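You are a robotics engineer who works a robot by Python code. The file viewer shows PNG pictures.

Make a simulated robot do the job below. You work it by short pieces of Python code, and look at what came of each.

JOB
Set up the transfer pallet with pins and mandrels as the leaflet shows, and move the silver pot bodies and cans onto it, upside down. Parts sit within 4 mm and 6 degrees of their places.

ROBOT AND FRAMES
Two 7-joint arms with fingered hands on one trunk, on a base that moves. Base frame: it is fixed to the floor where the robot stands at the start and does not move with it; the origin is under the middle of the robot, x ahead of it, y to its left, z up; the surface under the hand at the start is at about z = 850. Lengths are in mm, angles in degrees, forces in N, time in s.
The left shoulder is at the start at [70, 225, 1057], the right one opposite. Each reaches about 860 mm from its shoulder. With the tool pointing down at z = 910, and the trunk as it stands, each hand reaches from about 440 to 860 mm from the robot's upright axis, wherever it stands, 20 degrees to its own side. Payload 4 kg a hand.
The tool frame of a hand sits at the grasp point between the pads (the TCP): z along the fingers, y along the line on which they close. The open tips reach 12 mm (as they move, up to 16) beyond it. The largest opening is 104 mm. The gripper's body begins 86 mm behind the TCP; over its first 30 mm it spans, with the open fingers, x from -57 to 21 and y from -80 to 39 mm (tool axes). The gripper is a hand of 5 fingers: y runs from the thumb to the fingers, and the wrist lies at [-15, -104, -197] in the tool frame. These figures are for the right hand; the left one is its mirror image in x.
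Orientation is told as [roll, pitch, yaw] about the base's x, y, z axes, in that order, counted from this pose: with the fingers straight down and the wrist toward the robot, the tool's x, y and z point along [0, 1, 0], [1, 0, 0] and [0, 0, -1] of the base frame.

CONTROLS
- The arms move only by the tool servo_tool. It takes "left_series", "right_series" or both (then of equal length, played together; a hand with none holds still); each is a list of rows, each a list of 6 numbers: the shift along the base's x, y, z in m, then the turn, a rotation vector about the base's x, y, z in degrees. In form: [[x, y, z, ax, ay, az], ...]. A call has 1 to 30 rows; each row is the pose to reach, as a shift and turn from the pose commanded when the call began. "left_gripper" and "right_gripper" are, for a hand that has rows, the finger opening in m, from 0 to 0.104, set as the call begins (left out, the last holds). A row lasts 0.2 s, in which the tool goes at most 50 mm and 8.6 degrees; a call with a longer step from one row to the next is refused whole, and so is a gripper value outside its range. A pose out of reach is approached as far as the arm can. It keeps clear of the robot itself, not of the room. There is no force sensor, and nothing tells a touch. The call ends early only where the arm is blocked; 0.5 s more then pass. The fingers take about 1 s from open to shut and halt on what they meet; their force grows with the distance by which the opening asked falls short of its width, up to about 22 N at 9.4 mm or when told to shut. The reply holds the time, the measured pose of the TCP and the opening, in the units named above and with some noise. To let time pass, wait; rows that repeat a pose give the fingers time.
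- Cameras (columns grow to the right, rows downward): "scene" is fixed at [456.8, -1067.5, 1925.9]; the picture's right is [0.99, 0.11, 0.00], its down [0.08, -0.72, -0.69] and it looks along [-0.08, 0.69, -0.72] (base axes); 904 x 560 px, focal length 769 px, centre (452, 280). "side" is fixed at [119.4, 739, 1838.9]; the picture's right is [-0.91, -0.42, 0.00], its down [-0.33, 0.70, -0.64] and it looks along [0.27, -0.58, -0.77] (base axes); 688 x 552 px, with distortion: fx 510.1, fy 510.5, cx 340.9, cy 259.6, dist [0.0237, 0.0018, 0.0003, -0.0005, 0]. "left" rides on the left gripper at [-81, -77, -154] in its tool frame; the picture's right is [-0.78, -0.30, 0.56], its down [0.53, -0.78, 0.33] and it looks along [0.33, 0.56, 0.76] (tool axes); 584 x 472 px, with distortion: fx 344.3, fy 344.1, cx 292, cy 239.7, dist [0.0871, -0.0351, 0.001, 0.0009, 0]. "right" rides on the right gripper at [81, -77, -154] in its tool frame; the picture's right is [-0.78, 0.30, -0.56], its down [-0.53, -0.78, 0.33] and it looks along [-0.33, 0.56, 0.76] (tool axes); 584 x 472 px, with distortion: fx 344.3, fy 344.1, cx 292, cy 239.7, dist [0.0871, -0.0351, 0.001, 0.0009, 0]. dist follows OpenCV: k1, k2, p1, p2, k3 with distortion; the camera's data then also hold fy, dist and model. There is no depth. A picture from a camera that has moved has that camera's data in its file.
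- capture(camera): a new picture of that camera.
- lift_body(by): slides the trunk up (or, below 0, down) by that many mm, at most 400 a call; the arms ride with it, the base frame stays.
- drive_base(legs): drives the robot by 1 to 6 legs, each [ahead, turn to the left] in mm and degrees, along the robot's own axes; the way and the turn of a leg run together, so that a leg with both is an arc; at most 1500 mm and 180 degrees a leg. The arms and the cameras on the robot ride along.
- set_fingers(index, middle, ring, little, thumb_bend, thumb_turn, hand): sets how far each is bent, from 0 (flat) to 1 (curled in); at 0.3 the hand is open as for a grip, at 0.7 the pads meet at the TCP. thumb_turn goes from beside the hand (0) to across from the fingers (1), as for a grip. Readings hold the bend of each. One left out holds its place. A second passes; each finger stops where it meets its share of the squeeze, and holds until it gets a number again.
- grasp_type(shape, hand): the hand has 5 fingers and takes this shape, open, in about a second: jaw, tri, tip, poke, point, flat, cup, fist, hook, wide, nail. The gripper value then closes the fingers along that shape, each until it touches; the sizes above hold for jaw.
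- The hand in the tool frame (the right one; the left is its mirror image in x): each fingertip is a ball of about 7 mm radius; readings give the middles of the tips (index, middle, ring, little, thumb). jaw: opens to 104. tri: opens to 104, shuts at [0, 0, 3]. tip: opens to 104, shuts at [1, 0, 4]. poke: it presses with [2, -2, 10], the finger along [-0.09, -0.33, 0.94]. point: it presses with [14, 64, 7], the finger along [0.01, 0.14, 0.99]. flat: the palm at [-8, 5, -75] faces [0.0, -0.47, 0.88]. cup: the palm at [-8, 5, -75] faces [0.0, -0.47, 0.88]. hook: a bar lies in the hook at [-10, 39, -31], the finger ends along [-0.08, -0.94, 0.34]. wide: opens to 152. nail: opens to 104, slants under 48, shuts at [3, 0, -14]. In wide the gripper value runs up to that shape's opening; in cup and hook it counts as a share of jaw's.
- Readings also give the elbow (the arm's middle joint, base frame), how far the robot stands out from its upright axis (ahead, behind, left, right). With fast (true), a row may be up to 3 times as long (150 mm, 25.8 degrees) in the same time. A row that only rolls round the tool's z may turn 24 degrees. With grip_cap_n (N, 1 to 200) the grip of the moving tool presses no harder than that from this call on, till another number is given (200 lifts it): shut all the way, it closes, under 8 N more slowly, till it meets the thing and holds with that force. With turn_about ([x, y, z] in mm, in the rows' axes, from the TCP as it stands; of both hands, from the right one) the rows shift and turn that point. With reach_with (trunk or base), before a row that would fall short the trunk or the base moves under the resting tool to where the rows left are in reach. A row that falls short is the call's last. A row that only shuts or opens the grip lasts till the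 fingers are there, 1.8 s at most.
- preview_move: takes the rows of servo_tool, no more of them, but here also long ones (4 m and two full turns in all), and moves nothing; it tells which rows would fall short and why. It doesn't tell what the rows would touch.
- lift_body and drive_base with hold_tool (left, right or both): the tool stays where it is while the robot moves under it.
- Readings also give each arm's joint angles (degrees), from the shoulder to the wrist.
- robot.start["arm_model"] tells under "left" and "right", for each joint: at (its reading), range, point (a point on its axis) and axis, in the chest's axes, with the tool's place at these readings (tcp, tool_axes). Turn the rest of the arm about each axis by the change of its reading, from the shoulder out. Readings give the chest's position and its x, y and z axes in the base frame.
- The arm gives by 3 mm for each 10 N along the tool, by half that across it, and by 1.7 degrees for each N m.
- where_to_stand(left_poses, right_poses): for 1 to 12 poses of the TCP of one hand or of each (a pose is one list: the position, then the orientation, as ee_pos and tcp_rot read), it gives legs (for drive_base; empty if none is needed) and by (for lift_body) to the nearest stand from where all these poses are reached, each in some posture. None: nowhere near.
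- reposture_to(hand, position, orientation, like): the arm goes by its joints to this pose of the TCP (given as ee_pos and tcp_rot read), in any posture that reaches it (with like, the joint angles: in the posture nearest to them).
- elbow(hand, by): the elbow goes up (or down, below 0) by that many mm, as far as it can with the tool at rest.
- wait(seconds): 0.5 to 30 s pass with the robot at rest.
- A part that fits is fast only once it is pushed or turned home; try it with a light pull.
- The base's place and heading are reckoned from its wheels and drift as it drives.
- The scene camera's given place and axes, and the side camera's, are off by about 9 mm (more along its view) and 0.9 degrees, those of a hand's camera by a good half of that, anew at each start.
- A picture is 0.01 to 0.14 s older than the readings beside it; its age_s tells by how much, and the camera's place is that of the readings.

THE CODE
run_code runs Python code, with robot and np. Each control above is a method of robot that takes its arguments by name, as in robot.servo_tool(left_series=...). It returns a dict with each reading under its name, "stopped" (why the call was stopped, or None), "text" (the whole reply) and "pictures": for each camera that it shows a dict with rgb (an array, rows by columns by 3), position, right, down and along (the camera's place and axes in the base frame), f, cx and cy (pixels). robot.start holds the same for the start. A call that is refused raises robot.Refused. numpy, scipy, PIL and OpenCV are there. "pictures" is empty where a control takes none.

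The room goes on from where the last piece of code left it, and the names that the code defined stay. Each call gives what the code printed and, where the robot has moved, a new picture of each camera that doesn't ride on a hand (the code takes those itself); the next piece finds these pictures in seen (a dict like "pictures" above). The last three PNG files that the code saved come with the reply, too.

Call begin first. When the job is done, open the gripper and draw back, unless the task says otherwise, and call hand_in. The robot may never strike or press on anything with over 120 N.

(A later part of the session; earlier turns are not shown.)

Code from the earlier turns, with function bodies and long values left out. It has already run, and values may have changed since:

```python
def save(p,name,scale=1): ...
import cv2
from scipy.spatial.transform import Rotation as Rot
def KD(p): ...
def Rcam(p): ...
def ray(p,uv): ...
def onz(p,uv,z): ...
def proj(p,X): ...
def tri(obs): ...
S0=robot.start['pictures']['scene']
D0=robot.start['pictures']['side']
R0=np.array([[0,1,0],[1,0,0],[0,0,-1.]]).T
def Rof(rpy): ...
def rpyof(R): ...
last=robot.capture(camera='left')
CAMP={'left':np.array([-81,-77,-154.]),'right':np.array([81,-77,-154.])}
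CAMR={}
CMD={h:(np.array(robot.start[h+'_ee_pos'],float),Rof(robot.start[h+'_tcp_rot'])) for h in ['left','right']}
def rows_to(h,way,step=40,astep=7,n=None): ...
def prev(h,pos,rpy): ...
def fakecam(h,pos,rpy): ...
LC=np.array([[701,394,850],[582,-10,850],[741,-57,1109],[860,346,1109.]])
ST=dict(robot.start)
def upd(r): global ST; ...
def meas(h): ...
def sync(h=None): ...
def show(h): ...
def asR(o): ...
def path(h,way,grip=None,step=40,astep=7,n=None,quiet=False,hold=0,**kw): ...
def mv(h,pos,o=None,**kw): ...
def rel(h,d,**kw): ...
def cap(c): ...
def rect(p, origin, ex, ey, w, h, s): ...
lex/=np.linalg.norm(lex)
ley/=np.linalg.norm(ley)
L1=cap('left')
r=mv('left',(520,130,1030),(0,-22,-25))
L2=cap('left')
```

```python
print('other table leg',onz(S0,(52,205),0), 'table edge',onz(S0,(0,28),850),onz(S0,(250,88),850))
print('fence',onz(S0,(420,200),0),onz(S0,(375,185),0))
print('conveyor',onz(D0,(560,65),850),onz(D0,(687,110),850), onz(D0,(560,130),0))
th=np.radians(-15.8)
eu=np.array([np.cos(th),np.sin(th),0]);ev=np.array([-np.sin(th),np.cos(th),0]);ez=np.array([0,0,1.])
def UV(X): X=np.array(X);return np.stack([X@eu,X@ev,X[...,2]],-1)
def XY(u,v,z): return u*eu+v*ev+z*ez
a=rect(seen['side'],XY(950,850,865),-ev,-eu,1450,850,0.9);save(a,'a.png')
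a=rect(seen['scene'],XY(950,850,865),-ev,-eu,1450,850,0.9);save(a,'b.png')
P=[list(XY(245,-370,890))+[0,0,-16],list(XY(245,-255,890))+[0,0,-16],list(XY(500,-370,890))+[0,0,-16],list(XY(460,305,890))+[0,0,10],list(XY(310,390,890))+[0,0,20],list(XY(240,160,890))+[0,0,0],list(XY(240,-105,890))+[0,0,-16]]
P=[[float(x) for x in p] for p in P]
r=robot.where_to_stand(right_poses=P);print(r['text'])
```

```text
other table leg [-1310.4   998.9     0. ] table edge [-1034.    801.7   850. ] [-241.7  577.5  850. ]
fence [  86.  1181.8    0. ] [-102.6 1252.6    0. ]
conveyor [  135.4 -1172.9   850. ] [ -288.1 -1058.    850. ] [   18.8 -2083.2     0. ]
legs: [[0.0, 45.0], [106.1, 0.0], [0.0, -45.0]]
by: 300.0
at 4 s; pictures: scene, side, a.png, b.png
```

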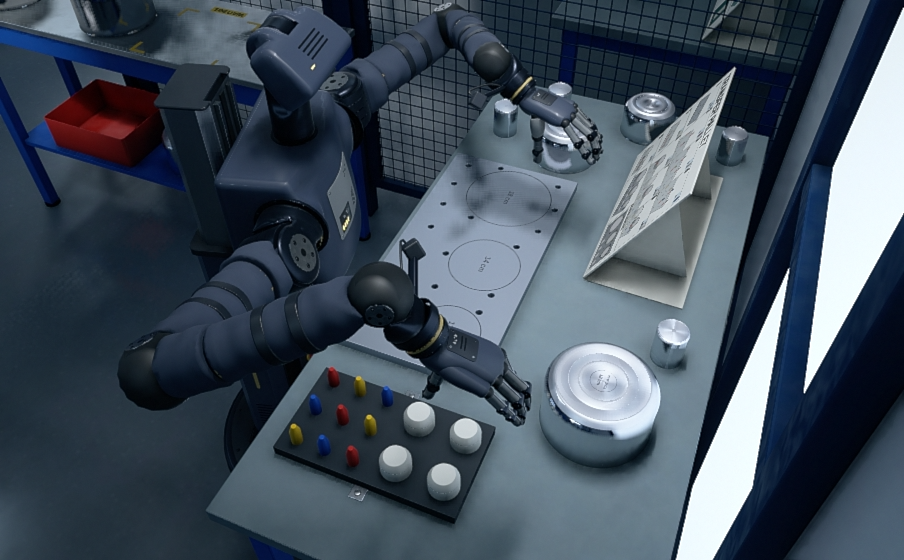

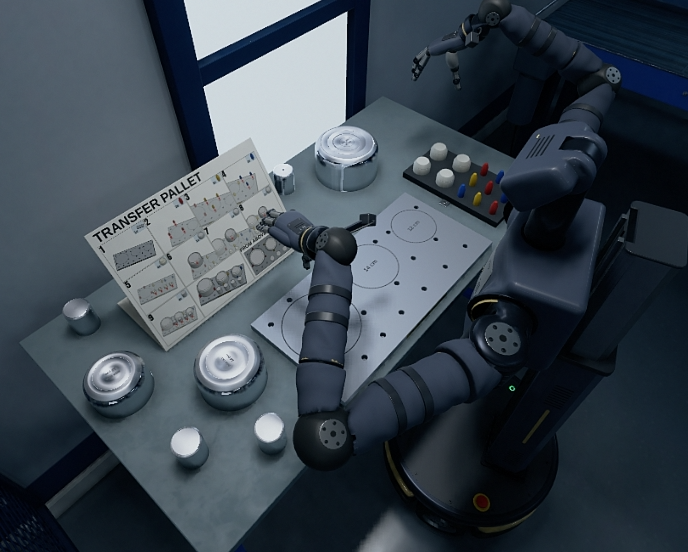

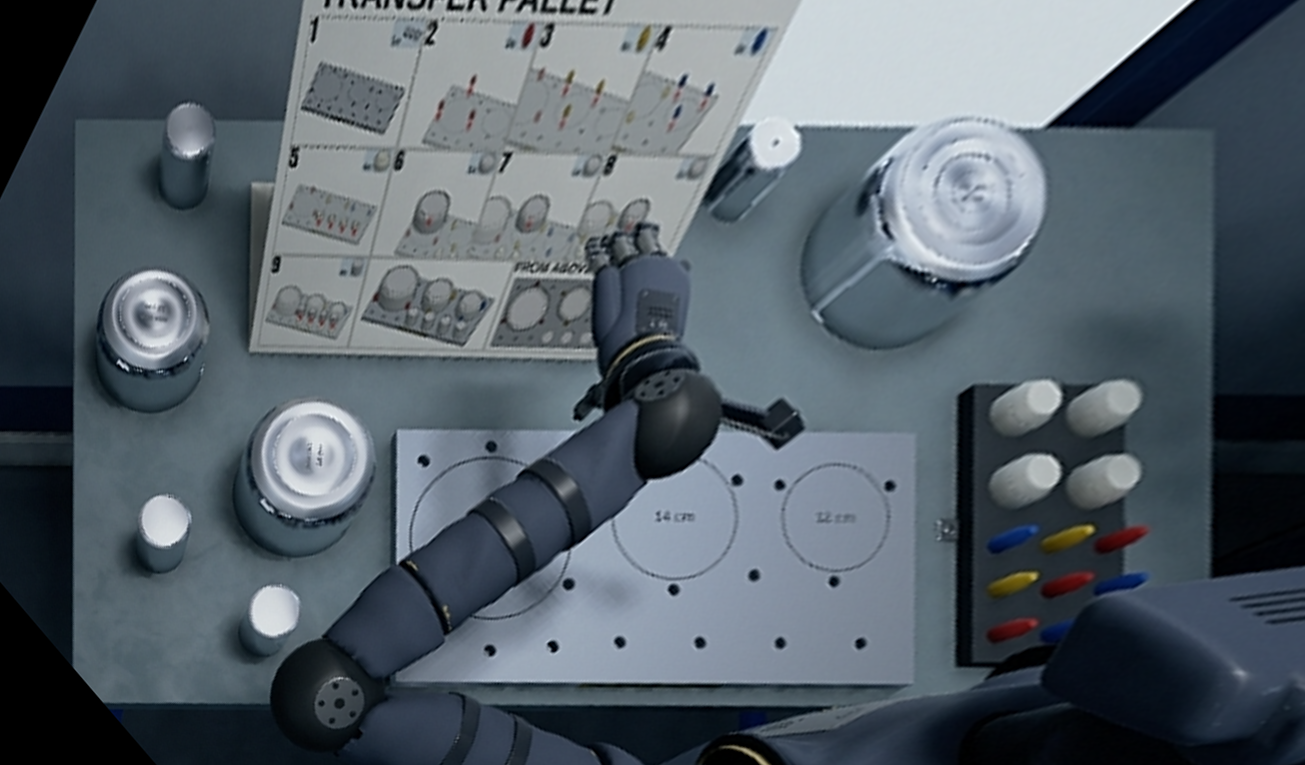

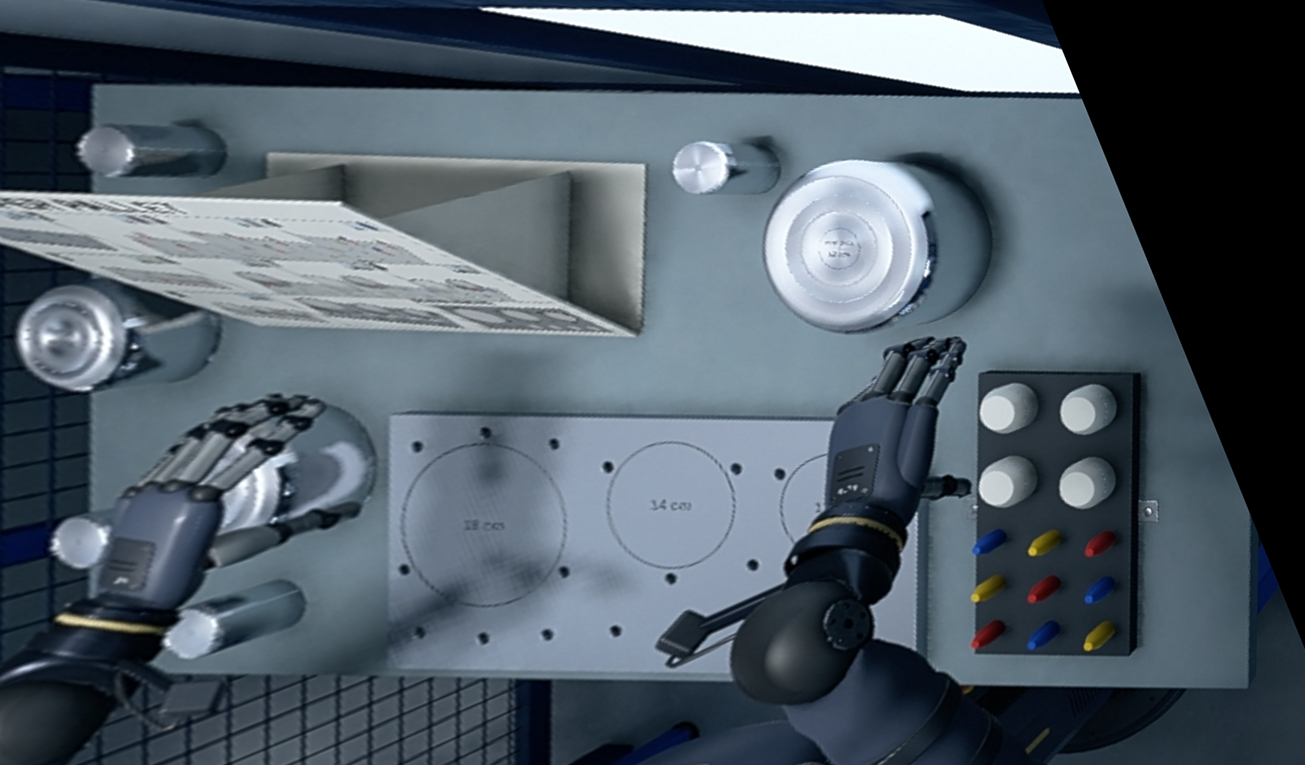

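```python
from scipy.optimize import least_squares
AM=robot.start['arm_model']
def fk(h,q,full=False):
    m=AM[h];R=np.eye(3);t=np.zeros(3);pts=[]
    for i in range(7):
        a=np.array(m['axis'][i]);a=a/np.linalg.norm(a);p=np.array(m['point'][i])
        pts.append(R@p+t)
        Ri=Rot.from_rotvec(a*np.radians(q[i]-m['at'][i])).as_matrix()
        t=R@(p-Ri@p)+t;R=R@Ri
    P=R@np.array(m['tcp'])+t;Rt=R@np.array(m['tool_axes']).T
    return (P,Rt,np.array(pts)) if full else (P,Rt)
def chest():
    return np.array(ST['chest position']),np.array(ST['chest axes']).T
c,Rc=chest()
for h in ['left','right']:
    P,Rt=fk(h,ST[h+'_joint angles']);print(h,Rc@P+c,rpyof(Rc@Rt),ST[h+'_ee_pos'],ST[h+'_tcp_rot'])
def ik(h,pos,R,stand,q0=None,tries=4,seed=0):
    # stand=(x,y,heading,chest z)
    Rb=Rot.from_euler('z',stand[2],degrees=True).as_matrix()
    pl=Rb.T@(np.array(pos)-np.array([stand[0],stand[1],stand[3]]));Rl=Rb.T@R
    rg=np.array(AM[h]['range']);mid=rg.mean(1);hw=(rg[:,1]-rg[:,0])/2
    def f(q):
        P,Rt=fk(h,q)
        return np.r_[(P-pl),Rot.from_matrix(Rt@Rl.T).as_rotvec(degrees=True)*4,2*((q-mid)/hw)**3]
    rs=np.random.RandomState(seed);out=[]
    for k in range(tries):
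        s=np.array(q0 if (q0 is not None and k==0) else mid+hw*rs.uniform(-.7,.7,7))
        s=np.clip(s,rg[:,0]+.1,rg[:,1]-.1)
        o=least_squares(f,s,bounds=(rg[:,0],rg[:,1]),max_nfev=40)
        e=np.linalg.norm(o.fun[:6]);mg=np.min(np.minimum(o.x-rg[:,0],rg[:,1]-o.x))
        out.append((round(e,1),round(mg),o.x))
    out.sort(key=lambda a:(a[0]>1.5,-a[1] if a[0]<=1.5 else a[0]))
    return out[0]
import time
t0=time.time()
pts=[(245,-370,-16),(245,-255,-16),(500,-370,-16),(470,305,0),(315,395,10),(240,160,0),(240,-105,-16),(420,-140,-16)]
for su,sv,cz in [(-200,0,1200),(-150,0,1250),(-200,50,1150),(-100,0,1300)]:
    b=XY(su,sv,0);print(su,sv,cz)
    for u,v,yaw in pts:
        e,mg,q=ik('right',XY(u,v,890),Rof((0,0,yaw)),(b[0],b[1],-16,cz),q0=ST['right_joint angles'],tries=1)
        print('  ',u,v,e,mg,np.round(q))
print(time.time()-t0)
```

```text
left [ 520.7  131.6 1029. ] [  0.1 -22.  -24.7] [520.9, 131.8, 1030.1] [0.1, -21.9, -24.6]
right [ 409.9 -482.7 1102.2] [0.  0.  0.1] [409.4, -482.2, 1103.3] [0.0, -0.1, 0.0]
-200 0 1200
   245 -370 0.0 20 [ 22.  86. -43. 124.  45. -48.  53.]
   245 -255 0.0 12 [ 36.  67. -55. 132.  33. -72.  64.]
   500 -370 0.0 58 [ 59.  43. -54.  65.  55. -57.  17.]
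   470 305 75.0 0 [ 75. -23. -90.  36.  44. -47.  58.]
   315 395 410.8 0 [-66. 147.  51. 122. 164.  16. -33.]
   240 160 0.0 19 [ 55.  -4. -79.  97.  20. -95.  70.]
   240 -105 0.1 14 [ 48.  39. -70. 130.  23. -96.  76.]
   420 -140 0.0 39 [ 57.  32. -63.  94.  33. -76.  54.]
-150 0 1250
   245 -370 0.0 16 [ 14.  91. -50. 128.  26. -40.  70.]
   245 -255 0.0 8 [ 21.  70. -53. 136.  20. -68.  69.]
   500 -370 0.0 61 [ 47.  49. -50.  76.  49. -54.  23.]
   470 305 61.1 0 [ 68. -23. -90.  40.  36. -50.  63.]
   315 395 81.5 0 [ 60. -23. -90.  61.  24. -57.  69.]
   240 160 0.1 17 [ 32.  -6. -72. 100.  -2. -96.  58.]
   240 -105 0.0 11 [ 39.  40. -76. 133.  12. -94.  80.]
   420 -140 0.0 42 [ 53.  37. -71. 102.  28. -73.  64.]
-200 50 1150
   245 -370 0.0 23 [ 26.  97. -43. 121.  62. -42.  42.]
   245 -255 0.0 11 [ 40.  79. -51. 133.  47. -66.  58.]
   500 -370 0.0 57 [ 67.  48. -58.  62.  64. -58.  10.]
   470 305 313.1 0 [-66. 147.  59. 111.  49. -26.  92.]
   315 395 353.4 0 [-66. 147.  52. 121. 164.  15. -33.]
   240 160 145.0 0 [-66. 147.  59. 130.  49. -43. 100.]
   240 -105 0.1 8 [ 63.  51. -75. 136.  37. -90.  79.]
   420 -140 0.0 0 [-66. 147.  44.  98.  63. -41.  82.]
-100 0 1300
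   245 -370 0.0 16 [  8.  91. -59. 128.   3. -37.  88.]
   245 -255 0.0 8 [  5.  70. -53. 136.   4. -63.  76.]
   500 -370 0.0 60 [ 29.  48. -35.  84.  41. -53.  22.]
   470 305 51.8 0 [ 61. -23. -90.  44.  27. -52.  68.]
   315 395 80.0 0 [ 49. -23. -90.  63.  13. -58.  70.]
   240 160 0.0 16 [ 16.  -7. -71. 101. -17. -91.  53.]
   240 -105 0.0 11 [ -6.  25. -44. 133. -14. -87.  48.]
   420 -140 0.0 37 [ 42.  39. -69. 107.  19. -72.  67.]
2.3128268718719482
at 4 s; pictures: none, as the robot has not moved
```

```python
qs=[40,40,-60,100,30,-70,55]
pts=[(245,-370,-16),(245,-255,-16),(500,-370,-16),(470,305,20),(315,395,25),(240,160,10),(240,-105,-16)]
t0=time.time()
for su,sv,hd,cz in [(-200,0,0,1200),(-200,0,10,1200),(-200,80,0,1200),(-150,50,5,1250),(-200,0,20,1200),(-200,120,-16,1200),(-220,50,10,1150)]:
    b=XY(su,sv,0);print(su,sv,hd,cz)
    for u,v,yaw in pts:
        e,mg,q=ik('right',XY(u,v,890),Rof((0,0,yaw)),(b[0],b[1],hd,cz),q0=qs,tries=1)
        print('  ',u,v,e,mg,np.round(q))
print(time.time()-t0)
```

```text
-200 0 0 1200
   245 -370 0.0 13 [-30.  32.  45. 131.  44. -81.   8.]
   245 -255 0.0 3 [ 18.  99. -52. 141.  25. -55.  91.]
   500 -370 0.0 61 [ 34.  68. -33.  80.  58. -54.  23.]
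   470 305 1.7 1 [ 77. -22. -74.  10.  58. -45.  16.]
   315 395 0.1 1 [ 74. -22. -85.  41.  46. -58.  47.]
   240 160 0.0 31 [ 75.  18. -96. 112.  36. -84.  89.]
   240 -105 0.0 2 [ 57.  62. -84. 142.  26. -91.  96.]
-200 0 10 1200
   245 -370 0.0 13 [ 44. 126. -96. 131.  10. -21.  97.]
   245 -255 2.5 0 [ 39. 113. -84. 144.  15. -47. 101.]
   500 -370 0.0 56 [-10.  67.  17.  86.  56. -58.  18.]
   470 305 0.0 28 [ 72.   5. -73.  47.  46. -57.  36.]
   315 395 0.0 18 [ 73.  -5. -84.  59.  41. -65.  56.]
   240 160 0.0 23 [ 72.  30. -94. 121.  33. -89.  93.]
   240 -105 19.5 0 [  76.   74. -107.  144.   28.  -85.  106.]
-200 80 0 1200
   245 -370 0.0 25 [-29.  32.  56. 119.  53. -80.  -7.]
   245 -255 0.0 9 [-31.  35.  39. 135.  40. -80.  16.]
   500 -370 0.0 63 [ 29.  69. -24.  69.  67. -52.   6.]
   470 305 0.0 27 [ 72.   4. -77.  52.  50. -56.  33.]
   315 395 0.0 19 [ 71.  -4. -85.  70.  41. -65.  54.]
   240 160 0.0 19 [ 71.  33. -93. 125.  32. -84.  86.]
   240 -105 0.6 0 [ 32.  81. -60. 144.  25. -76.  87.]
-150 50 5 1250
   245 -370 0.0 19 [  50.  122. -109.  125.  -13.  -17.  110.]
   245 -255 0.0 4 [ 27. 110. -89. 140. -10. -44. 116.]
   500 -370 0.0 56 [-10.  58.  19.  85.  53. -57.   8.]
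   470 305 0.0 32 [ 64.   9. -76.  63.  38. -59.  45.]
   315 395 0.0 20 [ 64.  -3. -85.  72.  31. -68.  62.]
   240 160 0.0 18 [ 56.  30. -91. 126.  19. -93.  89.]
   240 -105 20.4 0 [  57.   77. -107.  144.    8.  -79.  108.]
-200 0 20 1200
   245 -370 0.0 9 [  48.  138. -111.  130.  -12.  -15.  116.]
   245 -255 6.3 0 [ 40. 126. -99. 144.  -2. -38. 116.]
   500 -370 0.0 42 [-17.  48.  50.  88.  45. -73.   2.]
   470 305 0.0 44 [ 63.  21. -60.  64.  37. -66.  40.]
   315 395 0.0 34 [ 71.  11. -82.  74.  39. -70.  63.]
   240 160 0.1 15 [ 64.  42. -86. 129.  30. -94.  94.]
   240 -105 44.6 0 [  91.   91. -126.  144.   28.  -77.  104.]
-200 120 -16 1200
   245 -370 0.0 35 [-17.  58.  23. 109.  59. -65.   4.]
   245 -255 0.0 20 [ 21.  87. -42. 124.  46. -47.  53.]
   500 -370 0.0 43 [ 61.  44. -44.  45.  64. -55. -10.]
   470 305 0.1 2 [ 76. -21. -81.  25.  64. -47.  12.]
   315 395 0.0 5 [ 71. -18. -87.  59.  45. -60.  44.]
   240 160 0.0 27 [ 70.  22. -91. 117.  34. -78.  73.]
   240 -105 0.0 10 [ 50.  65. -71. 134.  31. -75.  72.]
-220 50 10 1150
   245 -370 0.0 20 [-35.  30.  72. 124.  57. -88.  -3.]
   245 -255 0.0 4 [-35.  33.  56. 140.  47. -89.  19.]
   500 -370 0.0 55 [ -6.  73.  18.  76.  66. -60.   8.]
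   470 305 0.0 38 [ 76.  15. -74.  58.  51. -62.  36.]
   315 395 0.0 29 [ 78.   6. -84.  73.  47. -69.  57.]
   240 160 0.1 15 [ 80.  41. -92. 129.  41. -87.  90.]
   240 -105 25.9 0 [-12. 103. -11. 144.  43. -66.  97.]
3.1767914295196533
at 4 s; pictures: none, as the robot has not moved
```

```python
r=upd(robot.lift_body(by=150));sync();show('left');show('right')
mv('left',(450,330,1230),(0,-10,0))
r=upd(robot.drive_base(legs=[[0,-35],[-244,0],[0,35]]));sync();print(r['text'])
```

```text
left t 6.5 pos [ 520.2  132.3 1178.8] rot [  0.  -21.9 -24.6] gap 103.7 err [0. 0. 0.] elbow [ 259.6  495.  1243.6] chest [   0.7   -0.2 1206.3]
right t 6.5 pos [ 410.  -482.3 1252.9] rot [ 0.1 -0.1  0. ] gap 103.7 err [0. 0. 0.] elbow [  24.1 -533.9 1316.8] chest [   0.7   -0.2 1206.3]
left t 8.3 pos [ 450.2  328.3 1231.1] rot [ -0.3 -10.   -0.5] gap 103.7 err [ 0.2 -1.7  1.1] elbow [ 143.   545.4 1242.3] chest [   0.5    0.  1206.3]
t: 13.6
left_ee_pos: [256.5, 464.4, 1230.7]
left_tcp_rot: [-0.2, -10.0, -1.3]
left_finger_gap: 103.7
left_shape: jaw
left_bend: [0.3, 0.3, 0.3, 0.3, 0.3, 0.97]
left_fingertips: [[-6.5, 58.2, 1.9], [10.7, 59.5, 3.7], [28.7, 60.0, 0.2], [42.7, 57.1, -19.0], [0.2, -59.2, 2.0]]
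left_joint angles: [108.9, 79.0, -67.4, 123.6, -96.8, 88.3, -136.5]
left_elbow: [-47.3, 684.7, 1238.4]
right_ee_pos: [203.1, -346.6, 1253.8]
right_tcp_rot: [0.1, 0.0, -0.9]
right_finger_gap: 103.5
right_shape: jaw
right_bend: [0.3, 0.3, 0.3, 0.3, 0.3, 0.97]
right_fingertips: [[5.4, 57.9, 3.1], [-11.3, 58.8, 4.9], [-28.0, 59.1, 0.3], [-42.6, 56.4, -18.4], [0.0, -58.4, 2.0]]
right_joint angles: [30.6, 110.8, -2.1, 101.8, 108.9, -77.6, 10.5]
right_elbow: [-177.0, -392.0, 1316.9]
trunk travel left (down, up): [-702.0, 238.0]
robot x, y, heading: [-199.3, 142.8, -0.8]
stands out: [523.0, 270.0, 616.0, 603.0]
chest position: [-198.6, 141.7, 1205.1]
chest axes: [[0.9999, -0.0159, 0.0], [0.0159, 0.9999, 0.0004], [0.0, -0.0004, 1.0]]
at 14 s; pictures: scene, side
```

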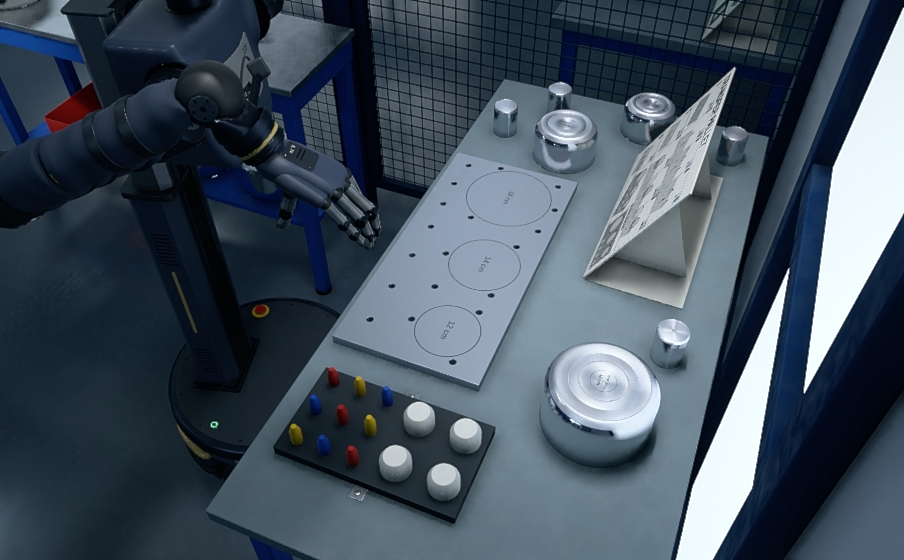

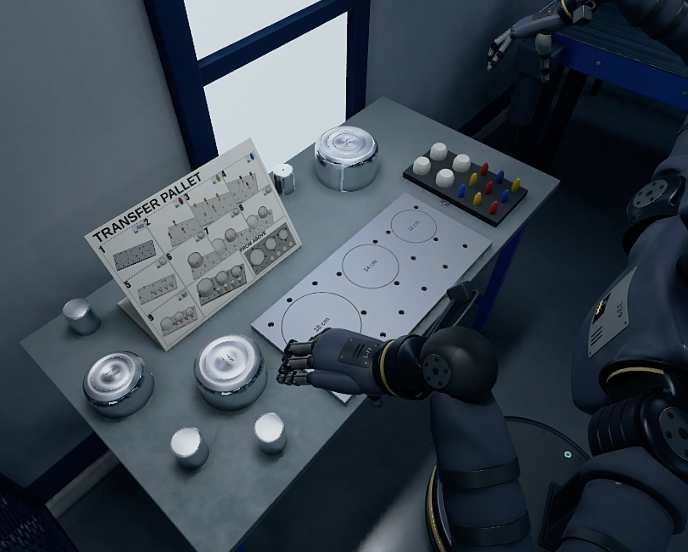

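```python
VIEWS=[]
def snap(h,tag=''):
    p=cap(h);p['hand']=h;p['tag']=tag;p['tcp']=meas(h);p['q']=ST[h+'_joint angles'];p['cmd']=CMD[h];VIEWS.append(p);return p
def sheet(ims,name,cols=2,scale=1):
    ims=[i['rgb'] if isinstance(i,dict) else i for i in ims]
    H=max(i.shape[0] for i in ims);W=max(i.shape[1] for i in ims)
    rows=(len(ims)+cols-1)//cols;o=np.zeros((rows*H,cols*W,3),'u1')
    for k,i in enumerate(ims): o[k//cols*H:k//cols*H+i.shape[0],k%cols*W:k%cols*W+i.shape[1]]=i
    save(o,name,scale)
mv('left',(180,560,1250),(0,-10,15))
vs=[]
for pos,o in [((240,-330,1020),(0,0,-16)),((260,-230,1000),(0,0,0)),((330,-120,1000),(0,0,10)),((380,30,1000),(0,0,20))]:
    mv('right',pos,o);robot.wait(seconds=0.5);vs.append(snap('right'))
    print(ST['right_joint angles'])
sheet(vs,'a.png')
```

```text
left t 14.9 pos [ 180.1  558.9 1250. ] rot [ -0.2 -10.   14.7] gap 103.7 err [ 0.1 -1.1  0. ] elbow [-123.4  695.1 1218.9] chest [-200.3  142.9 1208.2]
right t 16.5 pos [ 240.5 -329.7 1018.9] rot [  0.   -0.1 -15.9] gap 103.5 err [ 0.5  0.3 -1.1] elbow [-158.4 -407.6 1270.7] chest [-198.9  141.  1206.3]
[31.5, 103.1, -37.5, 120.3, 69.5, -52.2, 48.9]
right t 18.0 pos [ 260.5 -229.1 1000.3] rot [-0.2  0.   0. ] gap 103.5 err [0.5 0.9 0.3] elbow [-102.  -415.  1180.8] chest [-198.7  141.4 1206.3]
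[31.6, 85.4, -31.0, 125.3, 63.4, -63.8, 41.6]
right t 19.7 pos [ 328.9 -119.4 1000. ] rot [-0.1  0.3 10. ] gap 103.5 err [-1.1  0.6  0. ] elbow [  20.  -350.6 1083. ] chest [-198.9  143.  1206.3]
[47.2, 55.2, -38.0, 116.8, 53.6, -82.3, 34.0]
right t 21.5 pos [ 377.4   28.8 1000.4] rot [-0.2  0.2 19.9] gap 103.5 err [-2.6 -1.2  0.4] elbow [ 119.  -247.5 1067.6] chest [-200.6  141.6 1206.6]
[58.6, 31.0, -49.6, 104.3, 45.7, -86.2, 32.8]
at 22 s; pictures: scene, side, a.png
```

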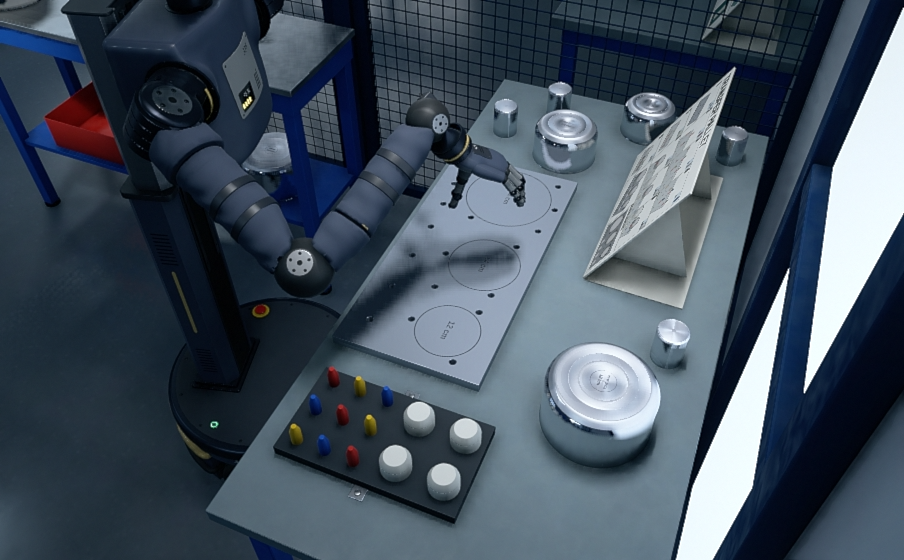

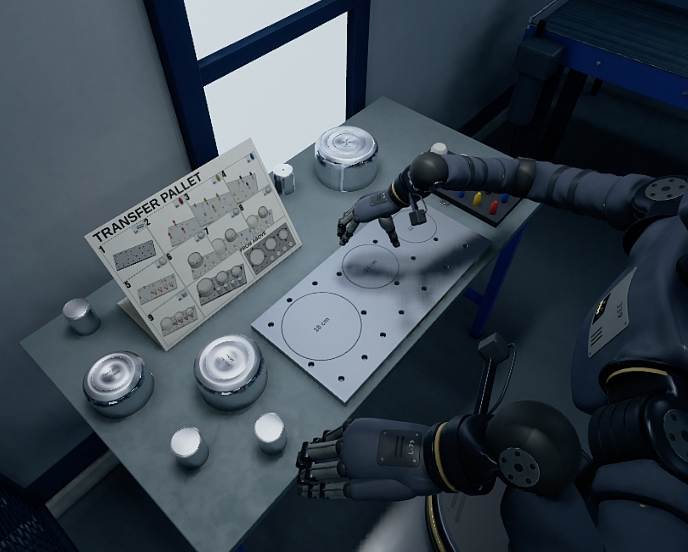

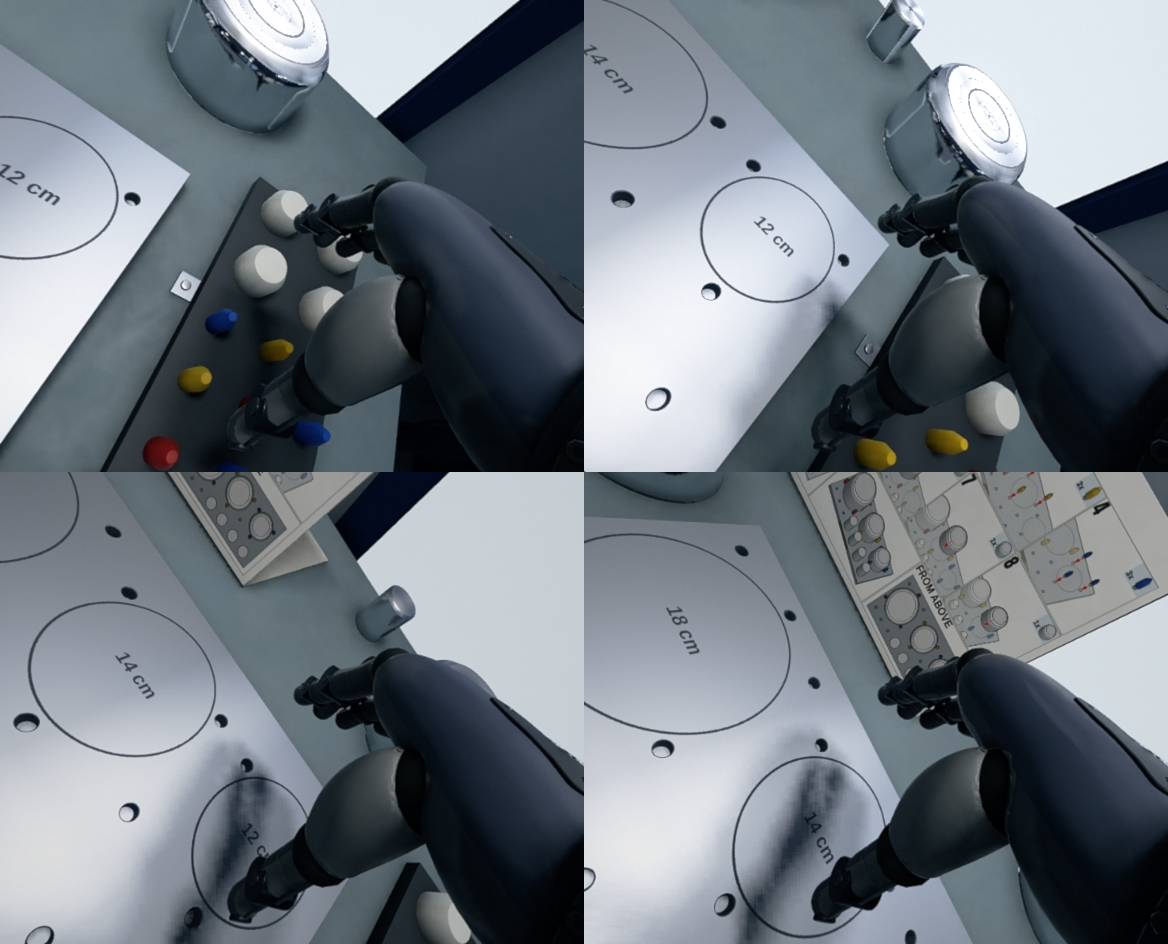

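```python
def wait(s=0.5): return upd(robot.wait(seconds=s))
for i in range(5):
    r=wait();p=cap('right');print(r['right_ee_pos'],r['right_tcp_rot'],r['chest position'],r['robot x, y, heading'],p['position'],np.round(p['along'],4).tolist())
vs=[]
for pos,o in [((400,170,1000),(0,0,25)),((300,130,1020),(0,15,40)),((300,20,1040),(15,15,0)),((260,-100,1040),(10,10,-25)),((240,-130,1020),(0,10,40)),((330,-130,1080),(20,10,10))]:
    mv('right',pos,o);wait();vs.append(snap('right'))
    print(ST['right_joint angles'])
sheet(vs,'a.png')
```

```text
[377.6, 29.3, 1000.2] [-0.2, 0.1, 19.9] [-198.7, 142.8, 1207.4] [-199.3, 142.8, -0.8] [ 279.    80.5 1154.7] [0.6352, -0.1274, -0.7618]
[377.8, 29.3, 1000.1] [-0.2, 0.1, 19.9] [-198.7, 142.9, 1207.4] [-199.3, 142.8, -0.8] [ 279.1   80.6 1154.6] [0.6352, -0.1276, -0.7617]
[379.9, 29.7, 1000.6] [-0.2, 0.1, 19.9] [-198.7, 142.9, 1207.4] [-199.3, 142.8, -0.8] [ 279.2   80.7 1154.5] [0.6352, -0.1275, -0.7618]
[379.9, 29.8, 1000.6] [-0.2, 0.1, 19.9] [-198.7, 142.9, 1207.4] [-199.3, 142.8, -0.8] [ 279.2   80.8 1154.5] [0.6352, -0.1274, -0.7618]
[379.9, 29.8, 1000.6] [-0.2, 0.1, 19.9] [-198.7, 142.9, 1207.4] [-199.3, 142.8, -0.8] [ 279.2   80.7 1154.5] [0.6352, -0.1274, -0.7618]
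right t 26.5 pos [ 400.1  171.3 1000.1] rot [-0.4  0.2 24.8] gap 103.5 err [0.1 1.3 0.1] elbow [ 162.1 -132.5 1075. ] chest [-198.7  142.6 1207.4]
[64.4, 10.2, -56.3, 88.3, 39.1, -85.0, 34.1]
right t 28.2 pos [ 298.4  129.6 1019.5] rot [-0.2 14.9 39.9] gap 103.5 err [-1.6 -0.4 -0.5] elbow [ 163.1 -163.8 1088.8] chest [-198.9  142.6 1207.4]
[65.9, 15.7, -54.4, 100.7, 57.8, -101.1, 26.7]
right t 31.1 pos [ 299.2   20.3 1040.3] rot [15.1 15.2 -0.1] gap 103.5 err [-0.8  0.3  0.3] elbow [ 109.  -272.3 1086.7] chest [-199.7  143.1 1208.1]
[60.8, 36.5, -45.1, 113.4, 62.4, -100.2, 64.4]
right t 33.0 pos [ 261.8  -99.2 1039.4] rot [  9.9   9.8 -25.1] gap 103.5 err [ 1.8  0.8 -0.6] elbow [  29.8 -357.4 1115.1] chest [-198.3  142.2 1207.1]
[57.2, 56.9, -42.8, 128.8, 59.7, -103.8, 82.8]
right t 35.9 pos [ 239.4 -129.7 1020.1] rot [ 0.   9.9 40.1] gap 103.5 err [-0.6  0.3  0.1] elbow [ -19.3 -385.4 1134.8] chest [-198.6  141.4 1208.4]
[52.2, 67.8, -40.7, 122.0, 82.4, -81.5, 6.3]
right t 38.1 pos [ 330.1 -129.  1080.4] rot [19.9  9.9 10. ] gap 103.5 err [0.1 1.  0.4] elbow [  34.9 -355.9 1130.6] chest [-198.6  141.4 1208.4]
[61.0, 57.6, -38.2, 101.9, 82.9, -86.2, 32.8]
at 39 s; pictures: scene, side, a.png
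```

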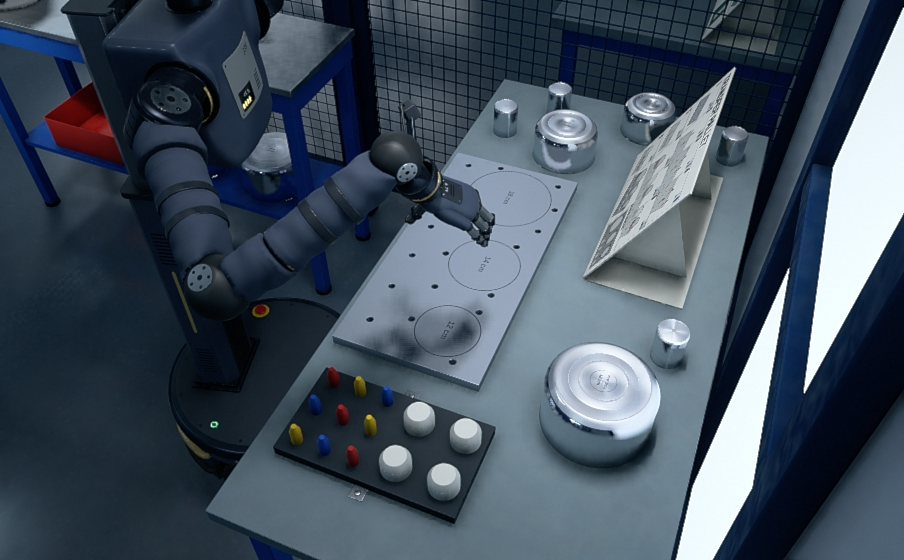

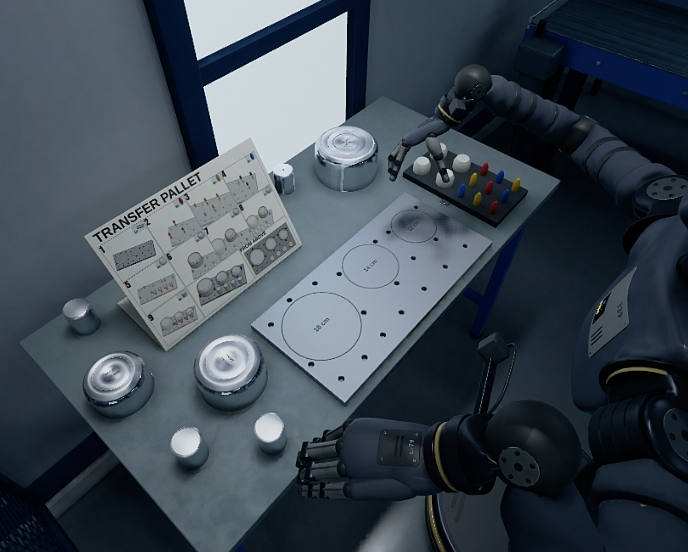

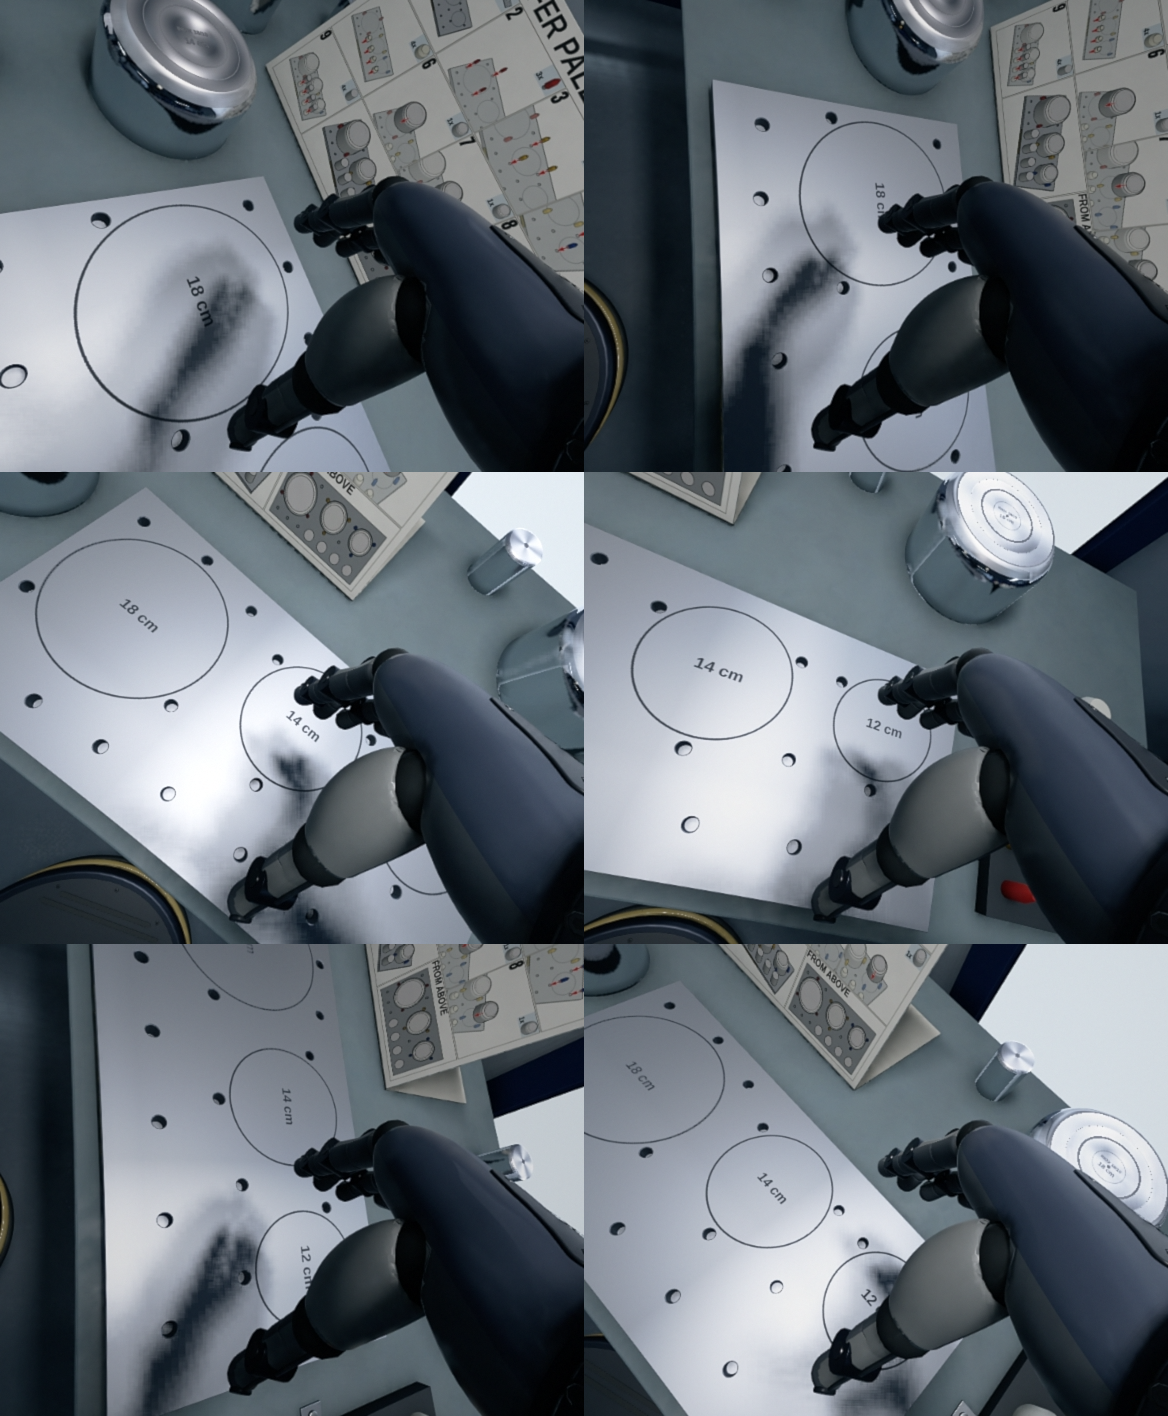

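```python
def top(p,u0,u1,v0,v1,z,s):
    return rect(p,XY(u1,v1,z),-ev,-eu,v1-v0,u1-u0,s)
sheet([top(VIEWS[i],170,510,-200,440,862,1) for i in [1,2,3,4,5,6,7,8,9]],'a.png',cols=2)
save(top(VIEWS[6],170,510,-200,440,862,2),'b.png')
```

```text
at 39 s; pictures: a.png, b.png
```

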